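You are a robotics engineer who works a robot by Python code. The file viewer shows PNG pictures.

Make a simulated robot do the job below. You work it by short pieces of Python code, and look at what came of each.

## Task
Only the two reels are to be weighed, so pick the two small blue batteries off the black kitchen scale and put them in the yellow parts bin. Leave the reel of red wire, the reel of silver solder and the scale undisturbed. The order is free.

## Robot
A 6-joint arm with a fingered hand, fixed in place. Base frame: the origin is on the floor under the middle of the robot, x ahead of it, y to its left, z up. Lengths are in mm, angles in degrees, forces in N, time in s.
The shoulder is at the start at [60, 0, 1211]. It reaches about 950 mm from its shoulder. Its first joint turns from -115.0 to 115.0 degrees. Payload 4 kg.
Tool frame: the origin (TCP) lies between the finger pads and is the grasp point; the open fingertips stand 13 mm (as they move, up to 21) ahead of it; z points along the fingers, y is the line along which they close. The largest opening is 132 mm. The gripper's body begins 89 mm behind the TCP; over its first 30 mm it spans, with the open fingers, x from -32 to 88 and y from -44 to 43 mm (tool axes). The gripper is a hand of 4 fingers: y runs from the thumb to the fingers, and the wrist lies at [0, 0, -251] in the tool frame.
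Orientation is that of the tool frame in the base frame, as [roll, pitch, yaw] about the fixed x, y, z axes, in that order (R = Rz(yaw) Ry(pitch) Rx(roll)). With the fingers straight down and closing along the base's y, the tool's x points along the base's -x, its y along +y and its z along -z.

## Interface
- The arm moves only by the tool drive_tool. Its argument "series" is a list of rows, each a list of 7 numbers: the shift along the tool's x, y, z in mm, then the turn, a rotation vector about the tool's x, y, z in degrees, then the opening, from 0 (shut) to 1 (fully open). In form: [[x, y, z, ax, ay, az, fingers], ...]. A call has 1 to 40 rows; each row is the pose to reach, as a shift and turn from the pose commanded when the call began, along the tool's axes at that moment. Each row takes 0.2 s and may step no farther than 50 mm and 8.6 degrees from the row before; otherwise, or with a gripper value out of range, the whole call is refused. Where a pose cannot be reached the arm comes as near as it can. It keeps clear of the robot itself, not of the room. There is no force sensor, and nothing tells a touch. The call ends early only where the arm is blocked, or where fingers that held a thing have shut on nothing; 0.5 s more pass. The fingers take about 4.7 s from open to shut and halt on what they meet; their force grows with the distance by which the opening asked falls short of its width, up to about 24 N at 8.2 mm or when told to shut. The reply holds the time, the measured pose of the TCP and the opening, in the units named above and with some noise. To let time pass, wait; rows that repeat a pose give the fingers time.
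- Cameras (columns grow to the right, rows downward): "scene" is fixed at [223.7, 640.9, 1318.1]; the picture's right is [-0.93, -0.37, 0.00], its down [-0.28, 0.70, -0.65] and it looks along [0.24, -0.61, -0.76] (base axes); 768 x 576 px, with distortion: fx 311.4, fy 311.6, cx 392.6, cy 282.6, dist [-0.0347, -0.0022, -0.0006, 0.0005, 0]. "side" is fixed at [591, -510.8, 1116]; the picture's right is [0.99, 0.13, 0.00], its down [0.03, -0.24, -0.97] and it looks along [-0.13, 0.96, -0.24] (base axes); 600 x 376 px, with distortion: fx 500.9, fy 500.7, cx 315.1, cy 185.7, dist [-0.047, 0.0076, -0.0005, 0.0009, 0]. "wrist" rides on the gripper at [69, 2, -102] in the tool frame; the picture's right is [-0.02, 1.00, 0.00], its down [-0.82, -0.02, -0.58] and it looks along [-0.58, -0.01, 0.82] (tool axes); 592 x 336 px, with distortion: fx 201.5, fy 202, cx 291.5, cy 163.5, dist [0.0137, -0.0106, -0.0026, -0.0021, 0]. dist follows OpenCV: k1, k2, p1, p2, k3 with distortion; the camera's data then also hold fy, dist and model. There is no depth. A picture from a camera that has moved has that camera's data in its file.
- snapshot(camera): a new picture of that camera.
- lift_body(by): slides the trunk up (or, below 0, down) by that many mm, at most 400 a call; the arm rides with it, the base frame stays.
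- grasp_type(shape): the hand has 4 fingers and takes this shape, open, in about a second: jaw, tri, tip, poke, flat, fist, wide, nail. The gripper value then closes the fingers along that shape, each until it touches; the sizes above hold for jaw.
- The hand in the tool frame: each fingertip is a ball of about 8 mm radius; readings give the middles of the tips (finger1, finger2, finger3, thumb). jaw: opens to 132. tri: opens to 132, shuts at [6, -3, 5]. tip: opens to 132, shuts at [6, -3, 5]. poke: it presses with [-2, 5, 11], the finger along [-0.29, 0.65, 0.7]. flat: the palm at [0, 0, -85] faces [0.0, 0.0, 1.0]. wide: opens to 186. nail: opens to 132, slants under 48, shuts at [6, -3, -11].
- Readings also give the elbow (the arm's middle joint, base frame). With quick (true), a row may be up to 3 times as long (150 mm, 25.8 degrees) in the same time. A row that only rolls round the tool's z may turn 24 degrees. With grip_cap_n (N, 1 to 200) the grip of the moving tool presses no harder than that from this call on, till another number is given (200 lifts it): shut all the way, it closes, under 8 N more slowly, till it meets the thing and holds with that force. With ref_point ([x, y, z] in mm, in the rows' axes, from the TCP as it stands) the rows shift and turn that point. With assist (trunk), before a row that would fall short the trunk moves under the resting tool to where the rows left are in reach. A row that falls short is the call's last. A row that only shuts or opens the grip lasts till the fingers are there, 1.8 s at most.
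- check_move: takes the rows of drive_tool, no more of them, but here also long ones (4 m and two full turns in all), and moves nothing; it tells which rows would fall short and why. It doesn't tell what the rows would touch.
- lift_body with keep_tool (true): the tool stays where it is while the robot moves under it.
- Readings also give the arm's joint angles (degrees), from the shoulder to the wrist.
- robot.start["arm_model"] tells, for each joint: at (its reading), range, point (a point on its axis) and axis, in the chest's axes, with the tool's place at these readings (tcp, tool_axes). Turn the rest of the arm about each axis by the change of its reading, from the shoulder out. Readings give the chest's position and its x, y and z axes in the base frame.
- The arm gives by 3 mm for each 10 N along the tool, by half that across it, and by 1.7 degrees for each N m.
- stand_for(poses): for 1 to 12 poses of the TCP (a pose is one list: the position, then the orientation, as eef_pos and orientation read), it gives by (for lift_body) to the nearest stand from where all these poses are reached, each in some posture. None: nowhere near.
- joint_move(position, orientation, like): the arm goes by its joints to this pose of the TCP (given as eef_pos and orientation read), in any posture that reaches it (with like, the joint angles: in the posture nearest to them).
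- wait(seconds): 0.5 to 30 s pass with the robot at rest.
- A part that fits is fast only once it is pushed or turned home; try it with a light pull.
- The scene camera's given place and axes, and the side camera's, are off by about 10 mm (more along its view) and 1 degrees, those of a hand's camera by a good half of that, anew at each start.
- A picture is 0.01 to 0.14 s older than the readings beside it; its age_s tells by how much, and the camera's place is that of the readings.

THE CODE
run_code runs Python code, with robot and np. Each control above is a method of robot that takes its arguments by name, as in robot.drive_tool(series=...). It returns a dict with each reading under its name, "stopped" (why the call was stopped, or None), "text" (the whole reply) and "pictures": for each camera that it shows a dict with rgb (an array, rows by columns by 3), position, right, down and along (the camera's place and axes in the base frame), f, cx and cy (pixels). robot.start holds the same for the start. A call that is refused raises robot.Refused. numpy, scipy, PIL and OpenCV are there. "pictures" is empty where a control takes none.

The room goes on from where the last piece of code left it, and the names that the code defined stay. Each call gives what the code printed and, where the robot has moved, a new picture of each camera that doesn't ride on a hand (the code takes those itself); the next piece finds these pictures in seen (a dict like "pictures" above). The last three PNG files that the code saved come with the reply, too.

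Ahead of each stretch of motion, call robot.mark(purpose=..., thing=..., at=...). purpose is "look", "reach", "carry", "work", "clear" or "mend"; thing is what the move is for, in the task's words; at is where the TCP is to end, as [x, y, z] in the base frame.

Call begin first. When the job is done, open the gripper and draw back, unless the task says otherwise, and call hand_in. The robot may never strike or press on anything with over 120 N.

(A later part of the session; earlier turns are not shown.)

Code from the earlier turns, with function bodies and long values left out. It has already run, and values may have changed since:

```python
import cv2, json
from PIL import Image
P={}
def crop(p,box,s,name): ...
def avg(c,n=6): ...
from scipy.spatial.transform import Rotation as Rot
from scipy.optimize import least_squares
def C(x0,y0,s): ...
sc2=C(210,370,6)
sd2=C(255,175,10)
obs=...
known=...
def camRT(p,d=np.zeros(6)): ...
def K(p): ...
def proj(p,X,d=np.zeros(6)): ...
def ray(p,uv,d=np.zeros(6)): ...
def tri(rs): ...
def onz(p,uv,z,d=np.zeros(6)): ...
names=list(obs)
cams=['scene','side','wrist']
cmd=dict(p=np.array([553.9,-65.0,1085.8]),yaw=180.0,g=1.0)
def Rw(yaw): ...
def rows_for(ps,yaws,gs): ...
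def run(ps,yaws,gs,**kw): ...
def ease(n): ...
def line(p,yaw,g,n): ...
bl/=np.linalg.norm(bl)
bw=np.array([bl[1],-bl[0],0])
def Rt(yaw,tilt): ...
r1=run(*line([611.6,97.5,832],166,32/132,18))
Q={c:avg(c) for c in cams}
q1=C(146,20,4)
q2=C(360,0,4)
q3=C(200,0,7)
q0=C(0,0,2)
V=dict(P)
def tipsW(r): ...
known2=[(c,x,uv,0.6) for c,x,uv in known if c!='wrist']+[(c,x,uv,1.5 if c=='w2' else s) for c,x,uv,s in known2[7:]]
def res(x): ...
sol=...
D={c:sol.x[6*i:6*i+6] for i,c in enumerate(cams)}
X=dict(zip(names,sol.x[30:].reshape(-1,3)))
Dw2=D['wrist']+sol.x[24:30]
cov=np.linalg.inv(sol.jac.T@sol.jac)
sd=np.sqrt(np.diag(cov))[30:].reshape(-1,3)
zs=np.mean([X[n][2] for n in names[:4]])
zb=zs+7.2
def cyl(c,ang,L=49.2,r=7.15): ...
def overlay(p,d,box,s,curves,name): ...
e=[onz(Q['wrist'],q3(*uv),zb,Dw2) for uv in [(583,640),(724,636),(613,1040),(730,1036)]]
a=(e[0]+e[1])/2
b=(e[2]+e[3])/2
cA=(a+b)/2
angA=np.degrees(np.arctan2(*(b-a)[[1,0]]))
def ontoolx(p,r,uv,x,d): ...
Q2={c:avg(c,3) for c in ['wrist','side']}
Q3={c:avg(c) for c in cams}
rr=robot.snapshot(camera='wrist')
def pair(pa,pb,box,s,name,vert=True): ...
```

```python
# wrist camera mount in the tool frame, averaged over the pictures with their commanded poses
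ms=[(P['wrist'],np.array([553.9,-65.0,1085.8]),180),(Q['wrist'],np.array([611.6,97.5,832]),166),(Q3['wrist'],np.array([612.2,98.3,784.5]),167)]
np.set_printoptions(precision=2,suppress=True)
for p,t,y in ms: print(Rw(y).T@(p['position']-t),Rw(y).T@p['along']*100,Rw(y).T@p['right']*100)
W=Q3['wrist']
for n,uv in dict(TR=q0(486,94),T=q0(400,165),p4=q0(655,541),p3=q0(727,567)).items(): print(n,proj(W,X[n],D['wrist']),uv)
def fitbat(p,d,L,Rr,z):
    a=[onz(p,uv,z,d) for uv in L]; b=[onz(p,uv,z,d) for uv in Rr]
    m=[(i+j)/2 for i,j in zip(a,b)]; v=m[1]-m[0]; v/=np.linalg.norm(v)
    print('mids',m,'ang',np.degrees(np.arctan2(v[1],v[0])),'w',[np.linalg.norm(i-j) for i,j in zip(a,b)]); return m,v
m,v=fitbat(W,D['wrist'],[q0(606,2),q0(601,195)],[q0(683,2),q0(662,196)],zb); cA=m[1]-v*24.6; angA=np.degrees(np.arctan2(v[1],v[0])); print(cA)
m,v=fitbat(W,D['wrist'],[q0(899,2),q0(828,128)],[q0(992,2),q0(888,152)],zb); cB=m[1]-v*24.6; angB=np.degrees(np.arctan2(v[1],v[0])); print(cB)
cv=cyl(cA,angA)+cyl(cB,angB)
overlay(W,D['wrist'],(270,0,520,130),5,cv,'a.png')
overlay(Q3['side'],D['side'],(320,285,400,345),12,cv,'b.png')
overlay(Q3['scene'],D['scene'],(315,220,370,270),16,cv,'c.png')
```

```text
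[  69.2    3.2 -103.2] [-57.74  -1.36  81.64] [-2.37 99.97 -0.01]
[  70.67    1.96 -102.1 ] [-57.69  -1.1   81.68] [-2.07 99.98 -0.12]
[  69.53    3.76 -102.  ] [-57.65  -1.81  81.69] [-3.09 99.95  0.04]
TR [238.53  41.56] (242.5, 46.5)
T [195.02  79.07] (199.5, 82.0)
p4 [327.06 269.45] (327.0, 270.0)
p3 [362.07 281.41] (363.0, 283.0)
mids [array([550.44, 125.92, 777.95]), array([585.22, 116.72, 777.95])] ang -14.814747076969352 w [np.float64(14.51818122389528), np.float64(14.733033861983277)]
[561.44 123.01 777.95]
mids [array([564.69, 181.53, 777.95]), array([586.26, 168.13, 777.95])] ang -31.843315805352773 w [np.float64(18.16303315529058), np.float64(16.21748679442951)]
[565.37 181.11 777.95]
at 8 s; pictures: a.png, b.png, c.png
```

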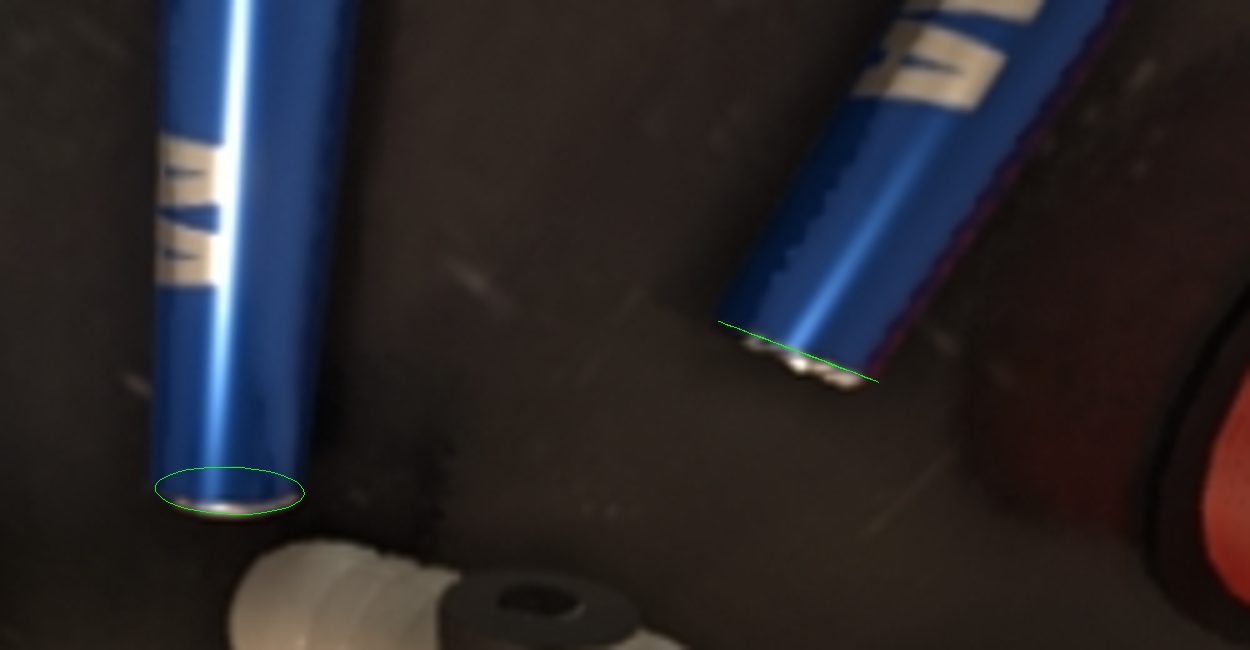

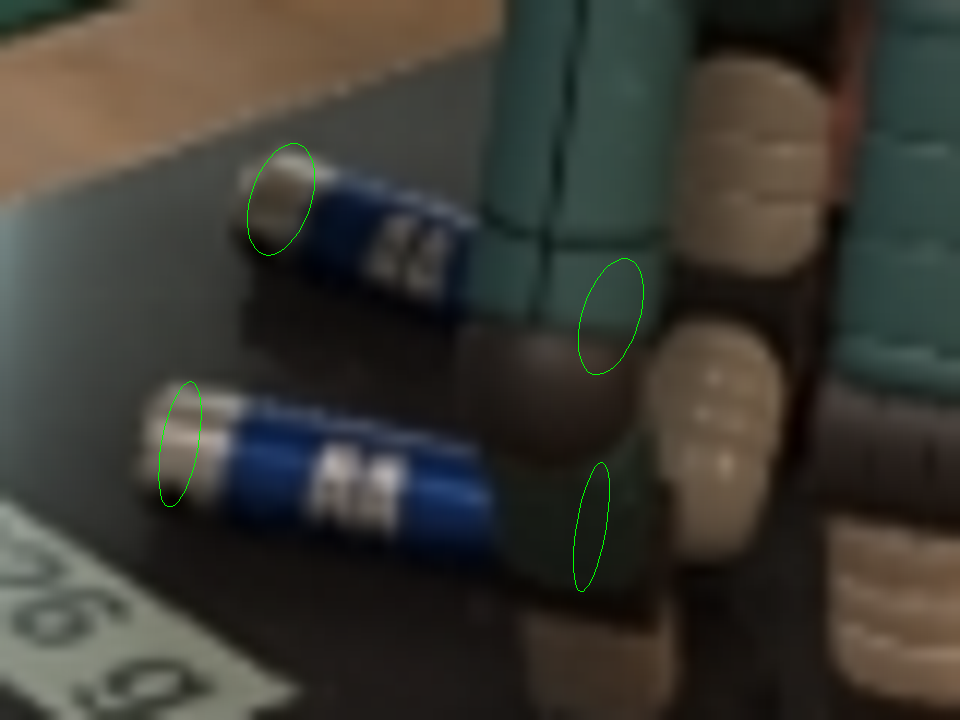

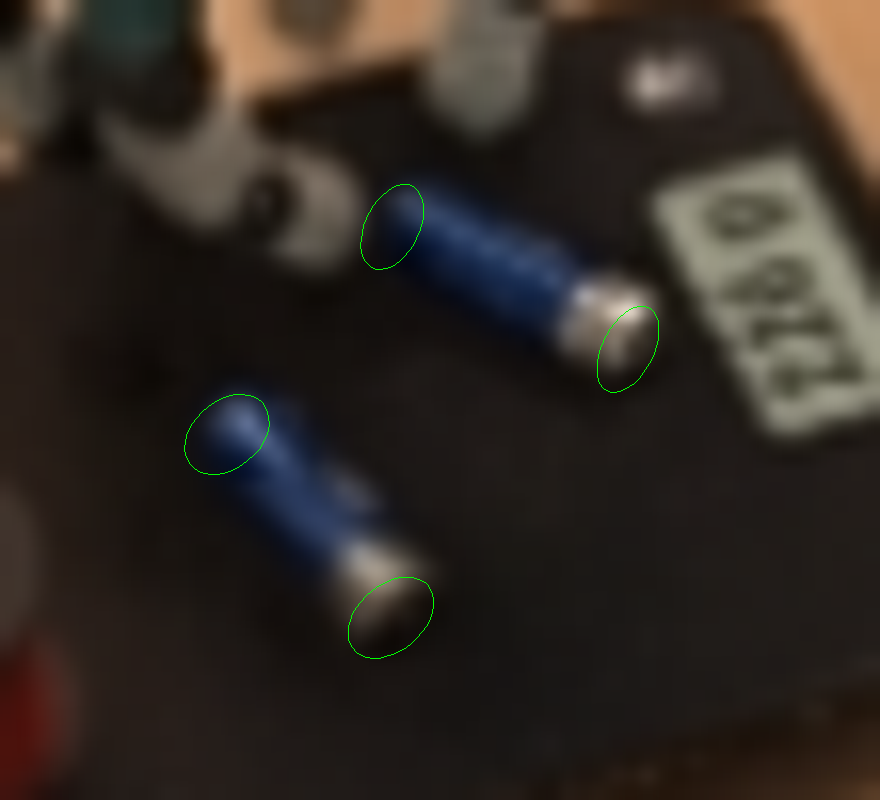

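```python
robot.mark(purpose='mend',thing='first small blue battery, at its new place on the scale',at=[560.5,121.3,784.3])
def bez(ctrl,s):
    from math import comb
    n=len(ctrl)-1; return [sum(comb(n,i)*k**i*(1-k)**(n-i)*np.array(c,float) for i,c in enumerate(ctrl)) for k in s]
g=np.array([560.5,121.3,784.3]); p=cmd['p']; up=np.array([0,0,1.])
n=10; s=ease(n)
ps=bez([p,p+22*up,p+28*up,g+28*up,g+22*up,g],s); print(np.array(ps))
r3=run(ps,167+(166-167)*s,[26/132]*n)
Q4={c:avg(c,3) for c in ['wrist','side']}
crop(Q4['wrist'],(0,0,592,336),2,'a.png')
crop(Q4['side'],(300,270,410,370),9,'b.png')
```

```text
[[612.19  98.3  787.46]
 [611.71  98.52 794.31]
 [608.53  99.93 801.68]
 [599.88 103.78 806.94]
 [586.35 109.8  808.77]
 [572.82 115.82 806.84]
 [564.17 119.67 801.51]
 [560.99 121.08 794.12]
 [560.51 121.3  787.26]
 [560.5  121.3  784.3 ]]
time_s: 10.0
eef_pos: [561.0, 121.7, 782.7]
orientation: [-180.0, 0.0, 166.3]
width: 25.5
shape: jaw
fingertips: [[18.5, 20.4, 5.6], [-17.8, 20.1, 4.7], [-17.8, -20.5, 5.7], [18.3, -20.6, 4.6]]
joint angles: [-13.6, 55.3, 0.0, 96.8, 0.1, 27.9, -62.7]
elbow: [392.6, 81.2, 1284.3]
joints allow a turn about the tool's z of: [230.0, -110.0]
trunk travel left (down, up): [-798.0, 192.0]
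chest position: [-0.3, -0.3, 1092.2]
chest axes: [[1.0, 0.0, -0.0001], [0.0, 1.0, 0.0], [0.0001, 0.0, 1.0]]
stopped None cmd {'p': array([560.5, 121.3, 784.3]), 'yaw': 166.0, 'g': 0.19696969696969696}
at 10 s; pictures: scene, side, a.png, b.png
```

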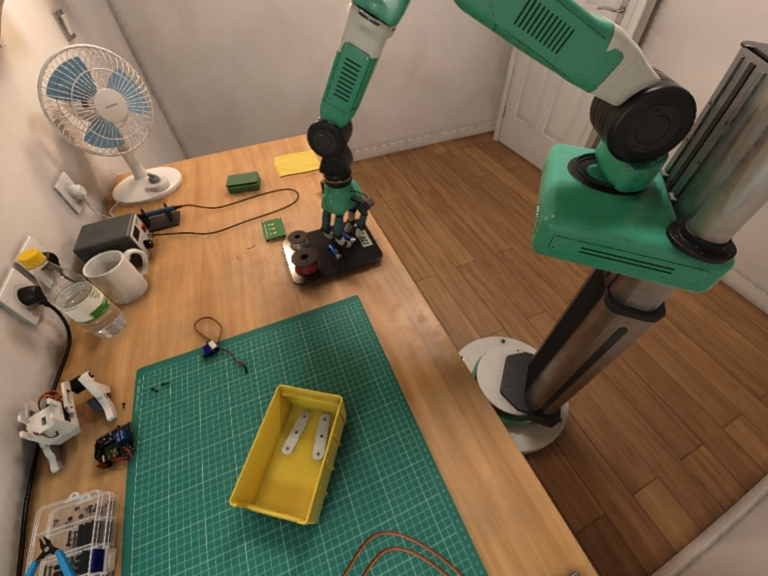

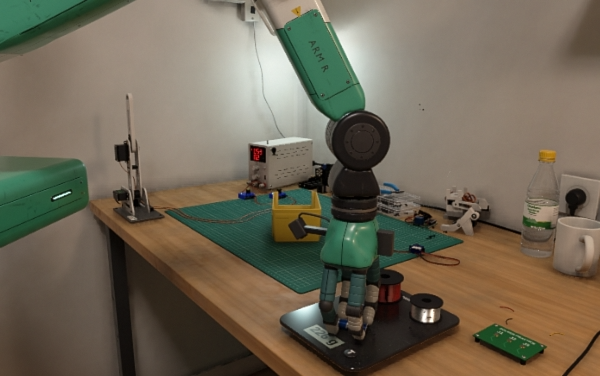

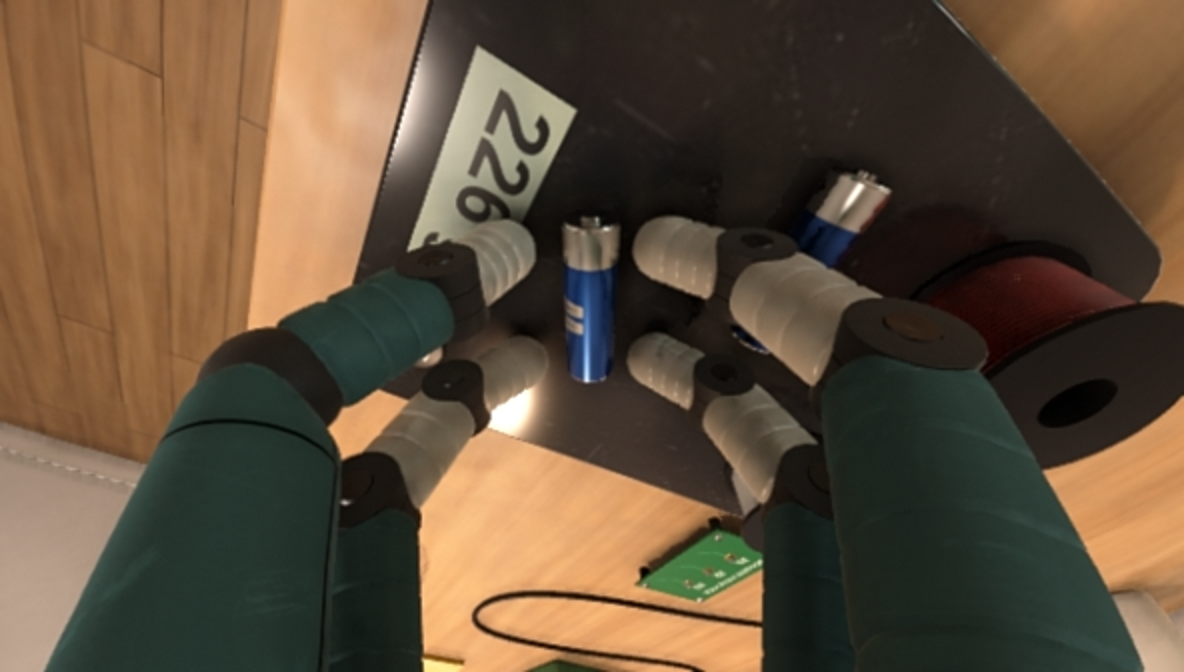

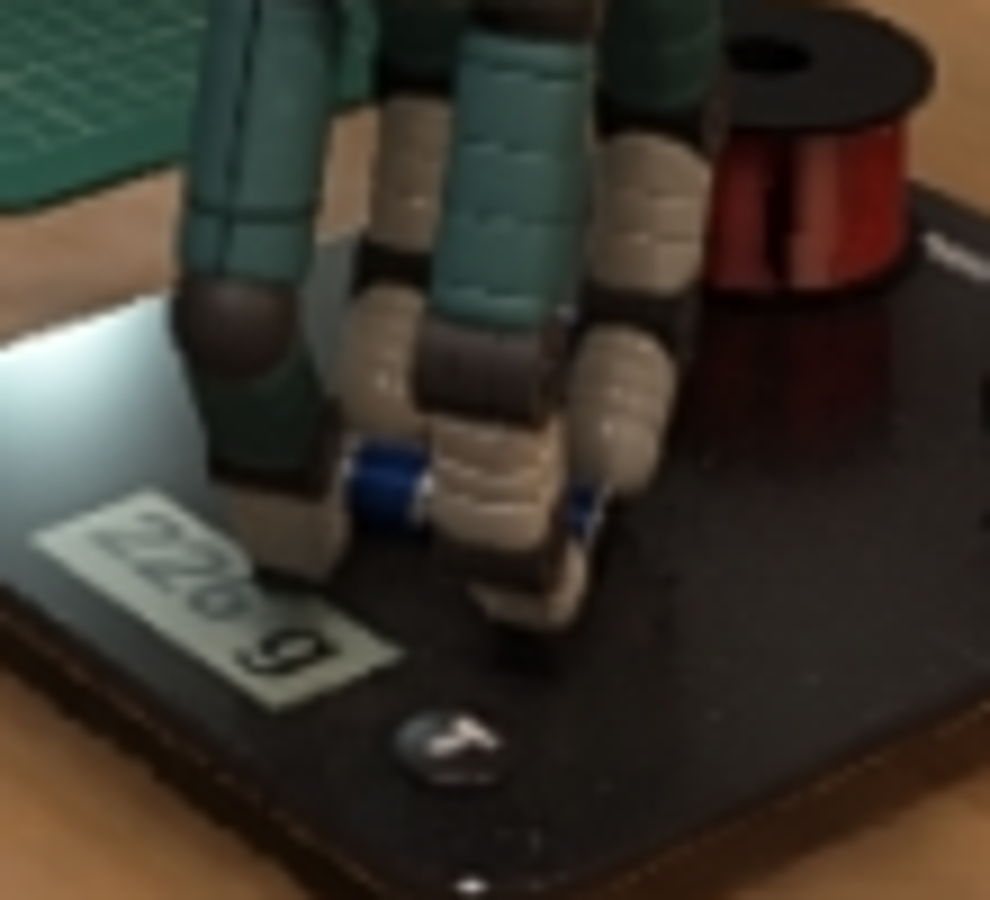

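```python
robot.mark(purpose='reach',thing='first small blue battery',at=[560.5,121.3,784.3])
r4=run([cmd['p']],[cmd['yaw']],[0],grip_cap_n=8)
Q5={c:avg(c,3) for c in ['wrist','side']}
crop(Q5['wrist'],(196,70,396,230),5,'a.png')
crop(Q5['side'],(300,270,410,370),9,'b.png')
```

```text
time_s: 11.5
eef_pos: [561.1, 121.7, 782.9]
orientation: [-180.0, 0.0, 166.3]
width: 9.6
shape: jaw
fingertips: [[18.0, 12.9, 4.8], [-17.4, 11.8, 5.4], [-18.6, -11.7, 4.1], [17.7, -11.0, 5.0]]
joint angles: [-13.6, 55.3, 0.0, 96.8, 0.1, 27.9, -62.7]
elbow: [392.6, 81.2, 1284.3]
joints allow a turn about the tool's z of: [230.0, -110.0]
trunk travel left (down, up): [-798.0, 192.0]
chest position: [-0.4, -0.3, 1092.1]
chest axes: [[1.0, 0.0, 0.0], [0.0, 1.0, 0.0], [0.0, 0.0, 1.0]]
stopped None cmd {'p': array([560.5, 121.3, 784.3]), 'yaw': 166.0, 'g': 0.0}
at 12 s; pictures: scene, side, a.png, b.png
```

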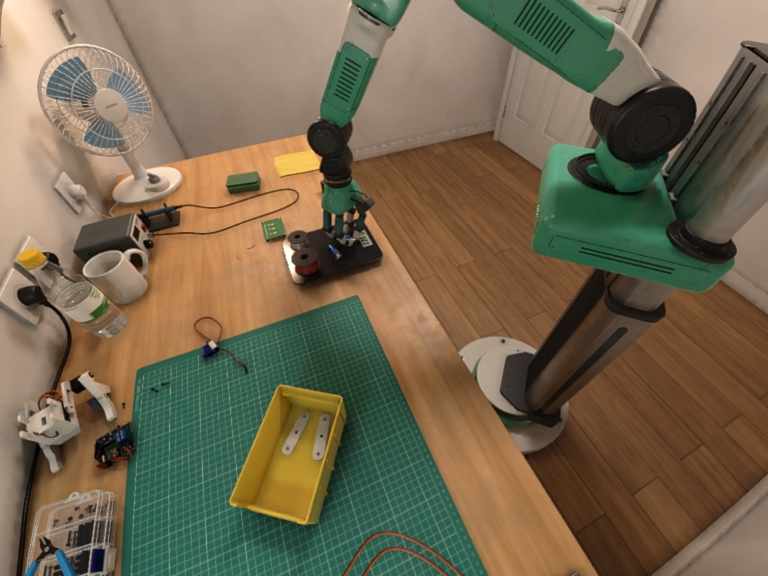

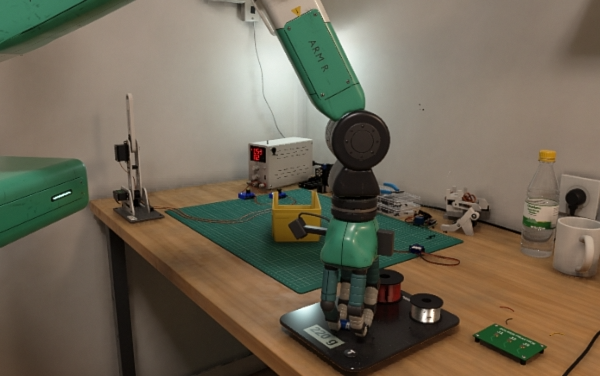

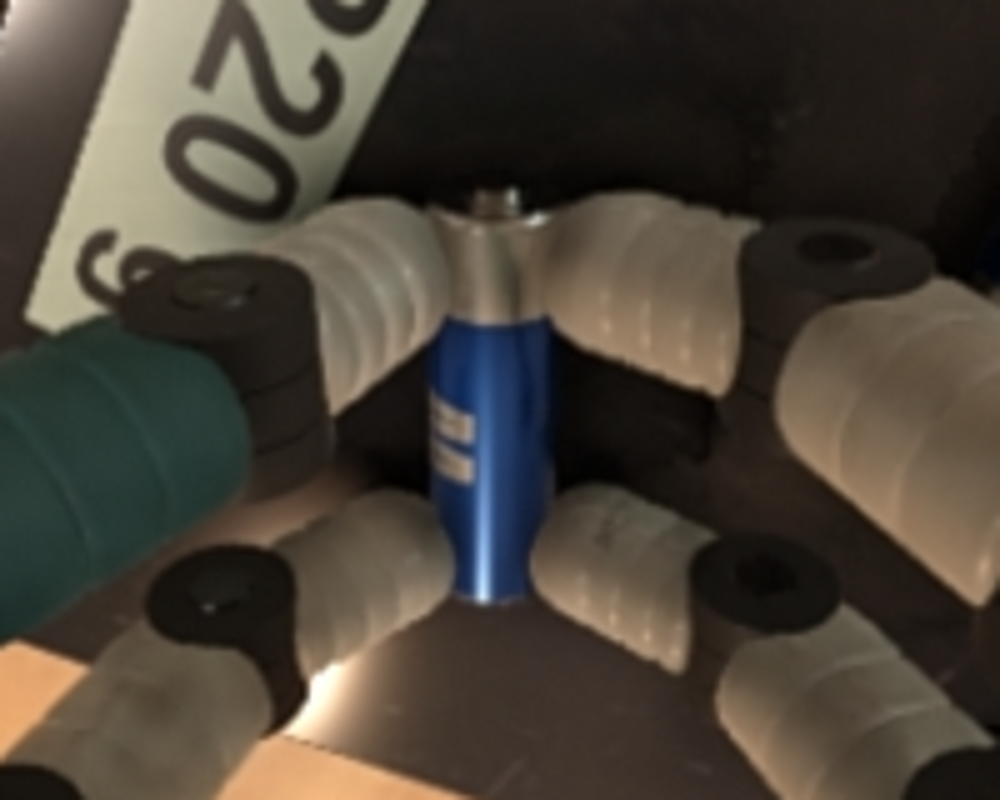

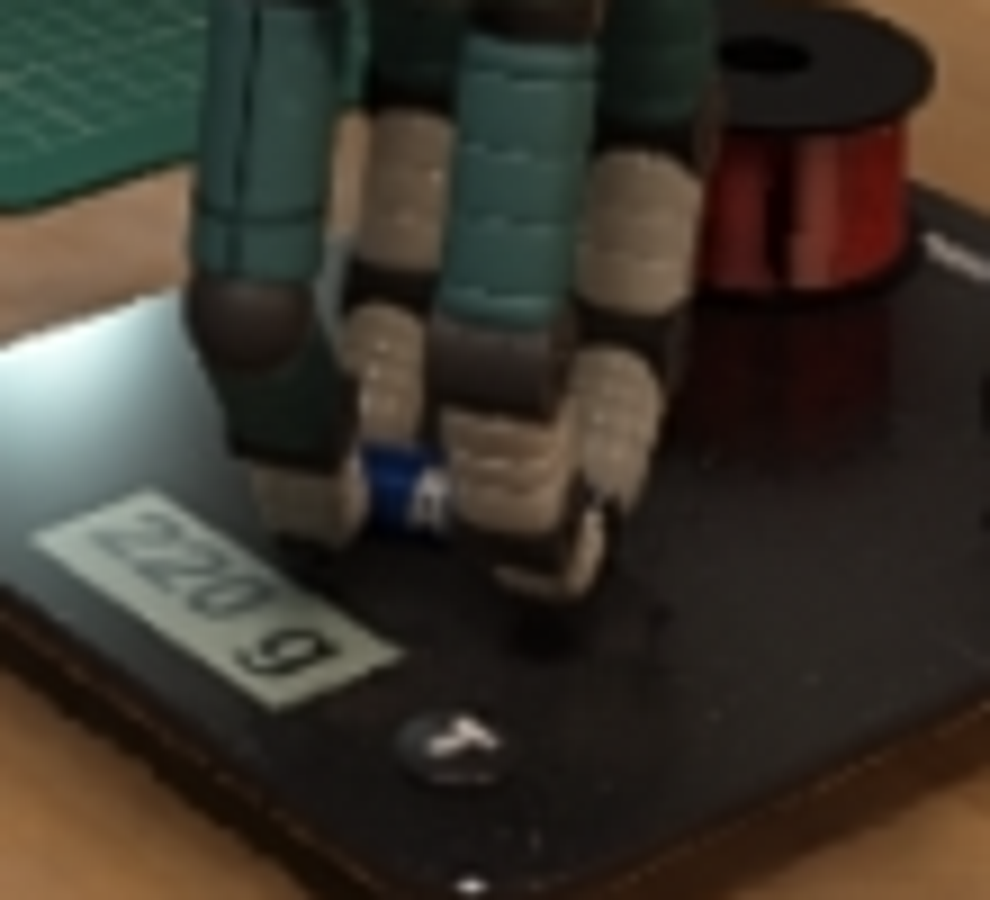

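```python
bc=(X['bin1']+X['bin2']+X['bin3']+X['bin4'])/4
gA=bc+bl*40; gA[2]=774
robot.mark(purpose='carry',thing='first small blue battery to the yellow parts bin',at=[float(v) for v in gA])
p=cmd['p']; dz=[3,9,17,26,36,45]
r5=run([p+up*d for d in dz],[166]*6,[0]*6)
Q6={c:avg(c,3) for c in ['wrist','side']}
crop(Q6['wrist'],(196,70,396,230),5,'a.png')
crop(Q6['side'],(300,270,410,370),9,'b.png')
crop(Q6['wrist'],(0,0,592,336),2,'c.png')
```

```text
time_s: 13.2
eef_pos: [560.4, 120.5, 829.3]
orientation: [-180.0, 0.0, 166.3]
width: 9.5
shape: jaw
fingertips: [[18.0, 12.9, 4.8], [-17.4, 11.8, 5.4], [-18.6, -11.7, 4.1], [17.7, -11.0, 5.0]]
joint angles: [-13.5, 49.9, 0.0, 97.7, 0.1, 32.4, -62.8]
elbow: [373.9, 73.7, 1314.7]
joints allow a turn about the tool's z of: [230.0, -110.0]
trunk travel left (down, up): [-798.0, 192.0]
chest position: [-0.3, -0.3, 1092.2]
chest axes: [[1.0, 0.0, -0.0001], [0.0, 1.0, 0.0], [0.0001, 0.0, 1.0]]
stopped None cmd {'p': array([560.5, 121.3, 829.3]), 'yaw': 166.0, 'g': 0.0}
at 13 s; pictures: scene, side, a.png, b.png, c.png
```

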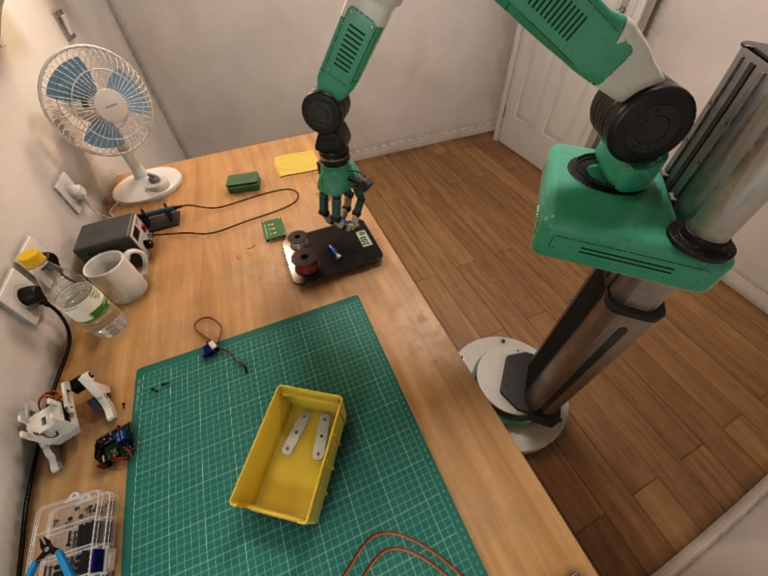

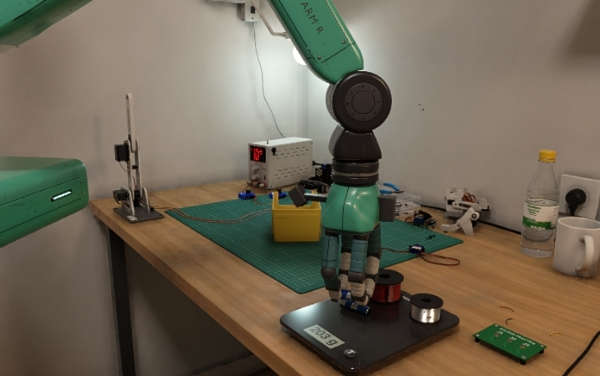

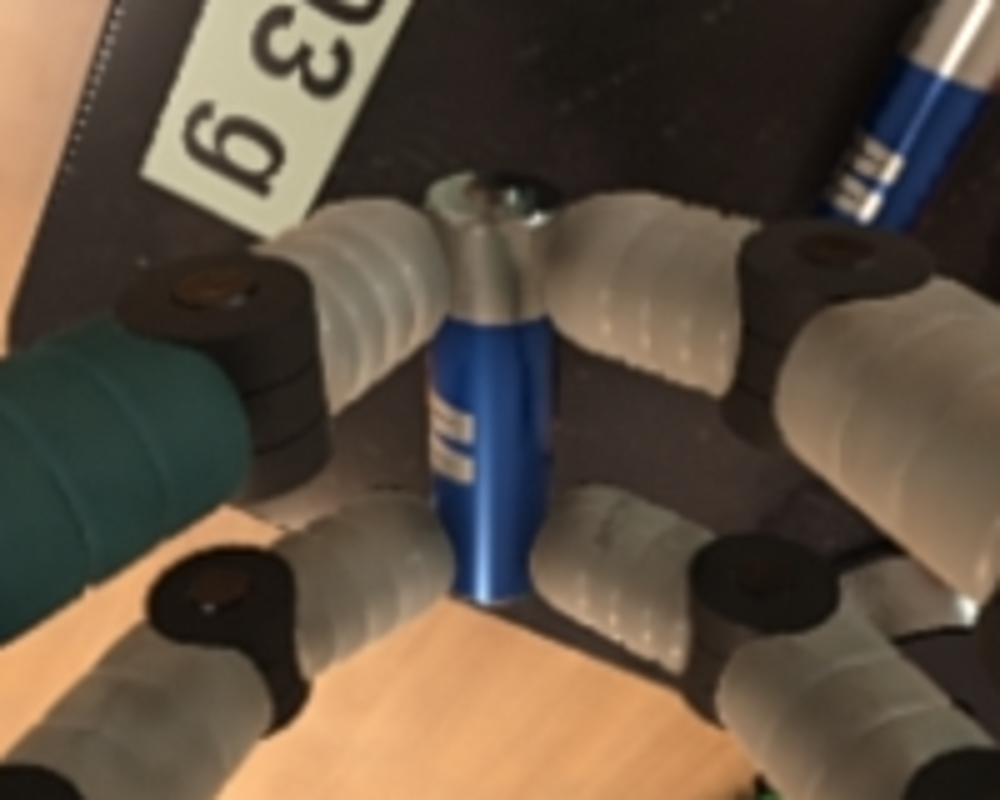

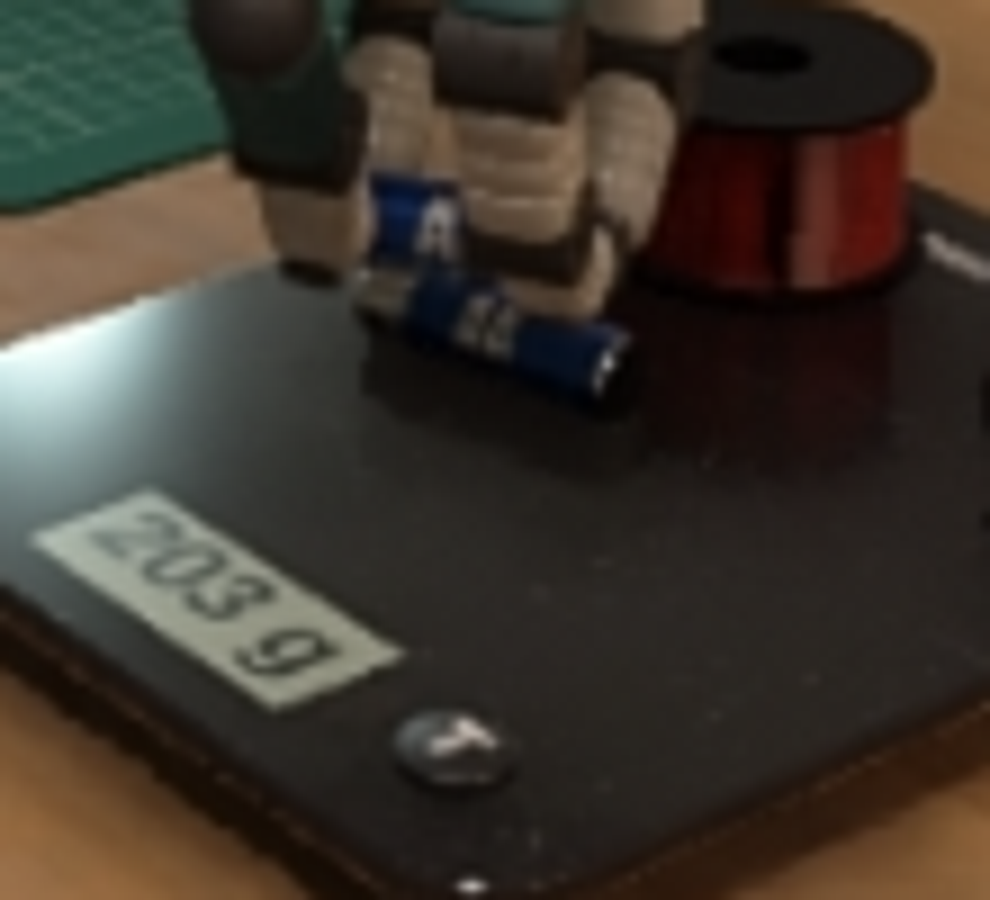

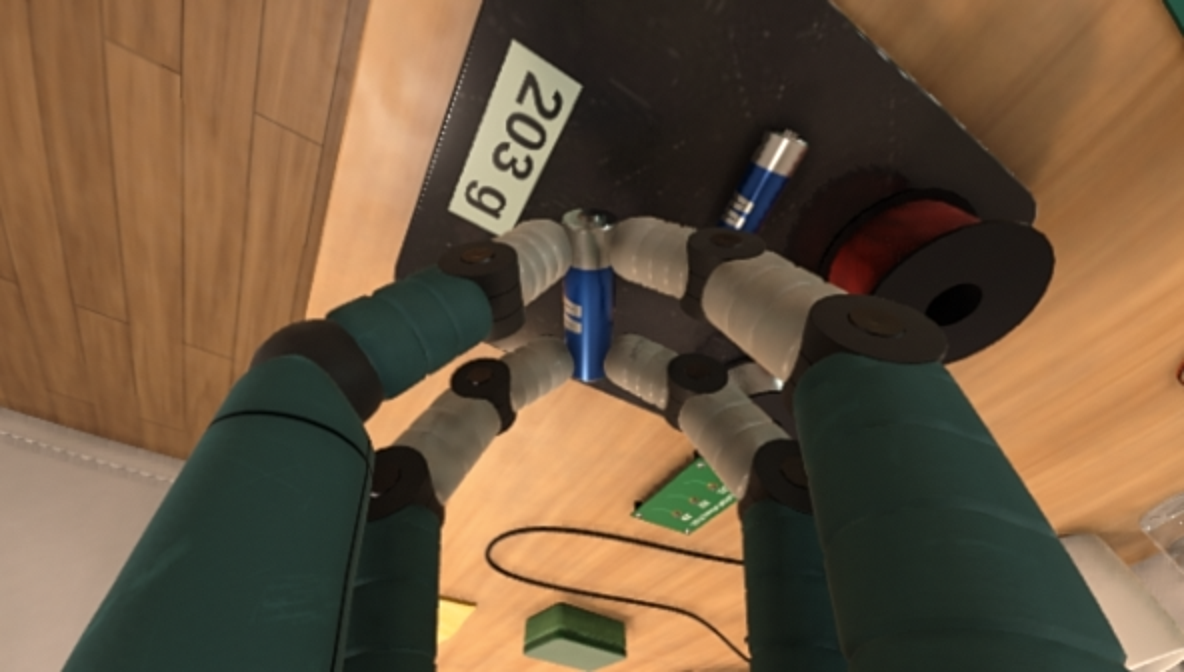

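```python
cmd['tilt']=0.
def rows_for(ps,yaws,gs,tilts=None):
    if tilts is None: tilts=[cmd['tilt']]*len(ps)
    R=Rt(cmd['yaw'],cmd['tilt']); out=[]
    for p,y,g,t in zip(ps,yaws,gs,tilts):
        out.append([*map(float,R.T@(np.array(p)-cmd['p'])),*map(float,np.degrees(Rot.from_matrix(R.T@Rt(y,t)).as_rotvec())),float(g)])
    return out
def run(ps,yaws,gs,tilts=None,**kw):
    r=robot.drive_tool(series=rows_for(ps,yaws,gs,tilts),**kw)
    cmd.update(p=np.array(ps[-1],float),yaw=float(yaws[-1]),g=float(gs[-1]))
    if tilts is not None: cmd['tilt']=float(tilts[-1])
    print(r['text']); print('stopped',r['stopped'],'cmd',cmd); return r
h=bc+bl*28; h[2]=858
p=cmd['p']; n=19; s=ease(n)
c1=p+np.array([-10,60,50]); c2=h-bl*70+np.array([15,0,45])
ps=bez([p,c1,c2,h],s); yaws=166+(191.4-166)*s; tl=15*s
print(np.array(ps),np.linalg.norm(np.diff(np.vstack([p,ps]),axis=0),axis=1))
ck=robot.check_move(series=rows_for(ps+[gA],list(yaws)+[191.4],[0]*(n+1),list(tl)+[15])); print(ck['text'])
```

```text
[[560.24 122.8  830.5 ]
 [559.26 127.71 833.86]
 [557.06 137.21 838.97]
 [553.03 152.78 845.35]
 [546.62 175.64 852.47]
 [537.53 206.35 859.77]
 [525.77 244.57 866.7 ]
 [511.7  289.05 872.76]
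 [495.94 337.71 877.51]
 [479.36 387.94 880.6 ]
 [462.92 436.91 881.86]
 [447.51 481.99 881.25]
 [433.92 521.05 878.95]
 [422.66 552.75 875.29]
 [413.94 576.67 870.8 ]
 [407.71 593.24 866.12]
 [403.67 603.58 861.98]
 [401.45 609.06 859.07]
 [400.74 610.76 858.  ]] [ 1.94  6.03 11.01 17.3  24.78 32.84 40.59 47.04 51.37 52.98 51.68 47.64
 41.42 33.84 25.84 18.31 11.85  6.59  2.14]
every row is in reach
fingertips at the last pose, as now bent (base frame): [[378.0, 633.0, 772.0], [413.0, 639.0, 772.0], [418.0, 616.0, 767.0], [382.0, 610.0, 766.0]]
at 13 s; pictures: scene, side
```

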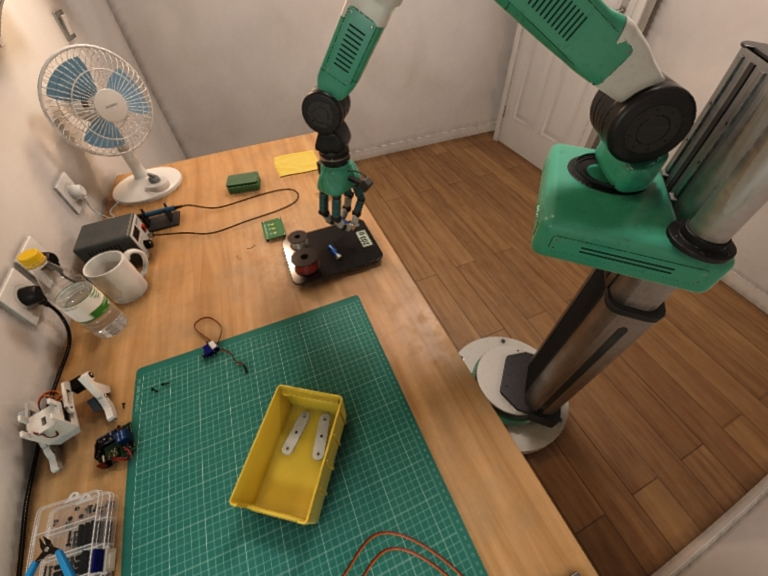

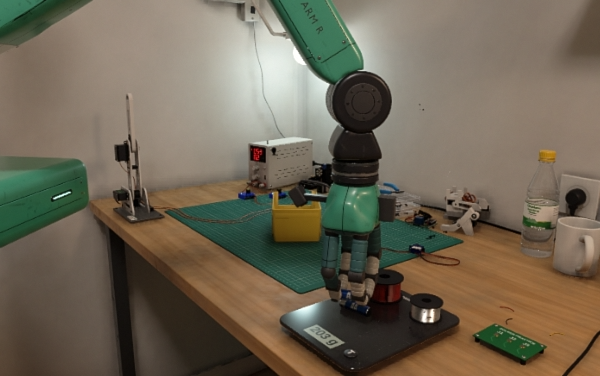

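```python
n=23; s=ease(n)
r6=run(bez([p,c1,c2,h],s),166+(191.4-166)*s,[0]*n,15*s)
Q7={c:avg(c,3) for c in cams}
rim=np.array([X[k] for k in ['bin1','bin2','bin4','bin3','bin1']])
overlay(Q7['wrist'],D['wrist'],(0,0,592,336),2,[rim],'a.png')
crop(Q7['side'],(240,110,360,255),7,'b.png')
```

```text
time_s: 18.0
eef_pos: [399.7, 611.1, 857.3]
orientation: [164.9, 0.2, -168.7]
width: 8.7
shape: jaw
fingertips: [[18.0, 12.9, 4.8], [-18.0, 12.1, 3.6], [-18.7, -12.6, 4.7], [17.7, -11.0, 5.0]]
joint angles: [-57.2, 65.9, 0.0, 53.8, 13.5, 50.0, -52.0]
elbow: [257.7, 312.8, 1217.9]
joints allow a turn about the tool's z of: [220.0, -120.0]
trunk travel left (down, up): [-798.0, 192.0]
chest position: [-0.3, -0.3, 1092.2]
chest axes: [[1.0, 0.0, -0.0001], [0.0, 1.0, 0.0], [0.0001, 0.0, 1.0]]
stopped None cmd {'p': array([400.74, 610.76, 858.  ]), 'yaw': 191.4, 'g': 0.0, 'tilt': 15.0}
at 18 s; pictures: scene, side, a.png, b.png
```

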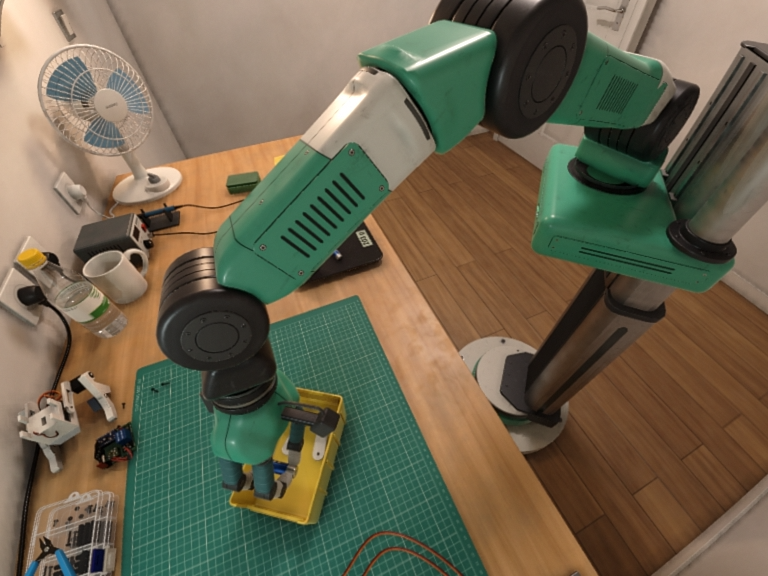

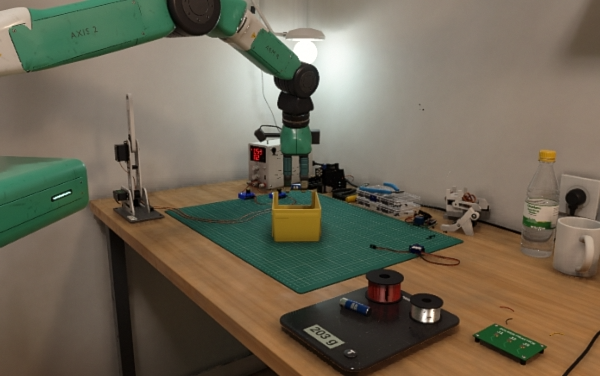

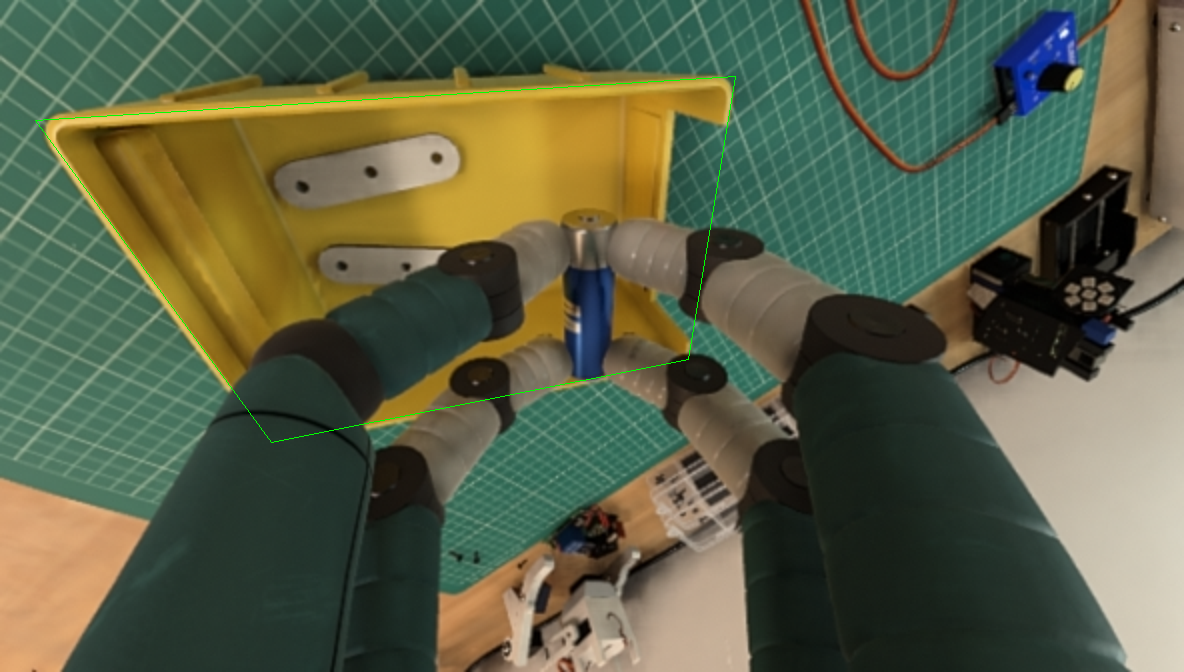

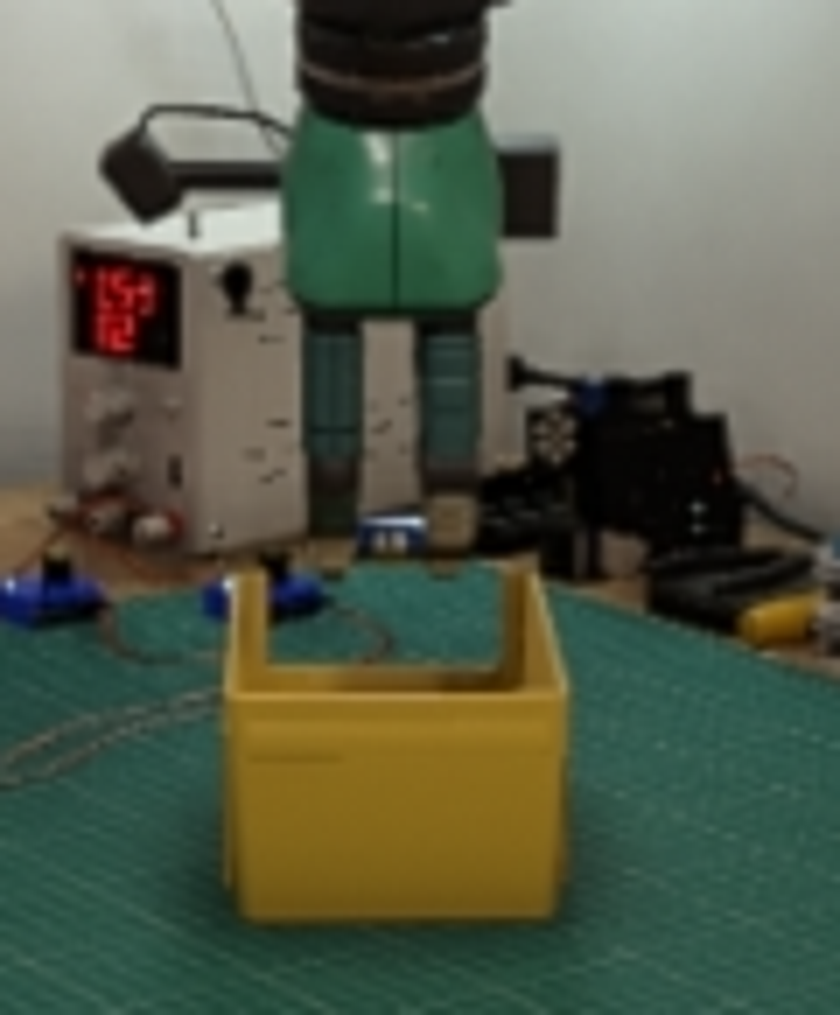

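```python
for a,b in [((688,296),(303,186)),((668,397),(371,172)),((649,503),(437,157)),((566,278),(342,266)),((517,373),(406,266))]:
    rs=[ray(P['scene'],sc2(*a),D['scene']),ray(Q7['wrist'],q0(*b),D['wrist'])]
    q=tri(rs); print(q,(q-bc)@bl,(q-bc)@bw,np.degrees(np.arccos(rs[0][1]@rs[1][1])), onz(P['scene'],sc2(*a),759,D['scene'])-onz(Q7['wrist'],q0(*b),759,D['wrist']))
for uv in [(240,125),(305,275),(624,110),(622,210),(460,158)]:
    q=onz(Q7['wrist'],q0(*uv),756.5,D['wrist']); print(uv,(q-bc)@bl,(q-bc)@bw)
# base of the near wall from the side camera
for uv in [sd2(200,667),sd2(640,664)]:
    t,v=ray(P['side'],uv,D['side']); k=(-78-(t-bc)@bl)/(v@bl); print(t+k*v)
```

```text
[402.76 521.29 761.54] -60.09532271966066 -15.75517666002605 5.084056494034153 [-1.02  0.38  0.  ]
[399.94 543.26 743.54] -38.00131347901456 -14.166181503225559 1.9154898978398687 [-0.79  0.49  0.  ]
[386.92 570.66 759.36] -8.567252426054138 -21.495601666524124 5.499856909034677 [-0.27 -0.26  0.  ]
[434.21 531.   767.09] -56.819442937161384 16.99123267879689 6.100542851929967 [-1.26 -0.03  0.  ]
[433.53 556.63 766.28] -31.55530855535771 21.406320815497264 5.42917791954605 [-0.92  0.23  0.  ]
(240, 125) -73.77815735676703 -36.912622568889326
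(305, 275) -76.18628240029878 23.85057448913803
(624, 110) 73.91672700291342 -33.378721269182726
(622, 210) 74.33723371805864 11.367837440143289
(460, 158) 0.4633468610269558 -19.595045005185618
[375.44 497.5  758.93]
[468.06 516.23 758.07]
at 18 s; pictures: none, as the robot has not moved
```

```python
gA=bc+bl*36+bw*1; gA[2]=777
n=8; s=ease(n)
r7=run([cmd['p']+(gA-cmd['p'])*k for k in s],[191.4]*n,[0]*n)
Q8={c:avg(c,3) for c in cams}
crop(Q8['wrist'],(0,0,592,336),2,'a.png')
crop(Q8['side'],(240,110,360,255),7,'b.png')
```

```text
time_s: 20.0
eef_pos: [399.6, 621.1, 776.0]
orientation: [164.9, 0.2, -168.7]
width: 8.7
shape: jaw
fingertips: [[18.0, 12.9, 4.8], [-18.0, 12.1, 3.6], [-18.7, -12.6, 4.7], [17.7, -11.0, 5.0]]
joint angles: [-57.6, 75.5, 0.0, 47.8, 14.2, 46.5, -52.6]
elbow: [265.7, 327.9, 1153.0]
joints allow a turn about the tool's z of: [220.0, -120.0]
trunk travel left (down, up): [-798.0, 192.0]
chest position: [-0.5, -0.4, 1092.2]
chest axes: [[1.0, 0.0, 0.0001], [0.0, 1.0, 0.0001], [-0.0001, -0.0001, 1.0]]
stopped None cmd {'p': array([400.13, 618.8 , 777.  ]), 'yaw': 191.4, 'g': 0.0, 'tilt': 15.0}
at 20 s; pictures: scene, side, a.png, b.png
```

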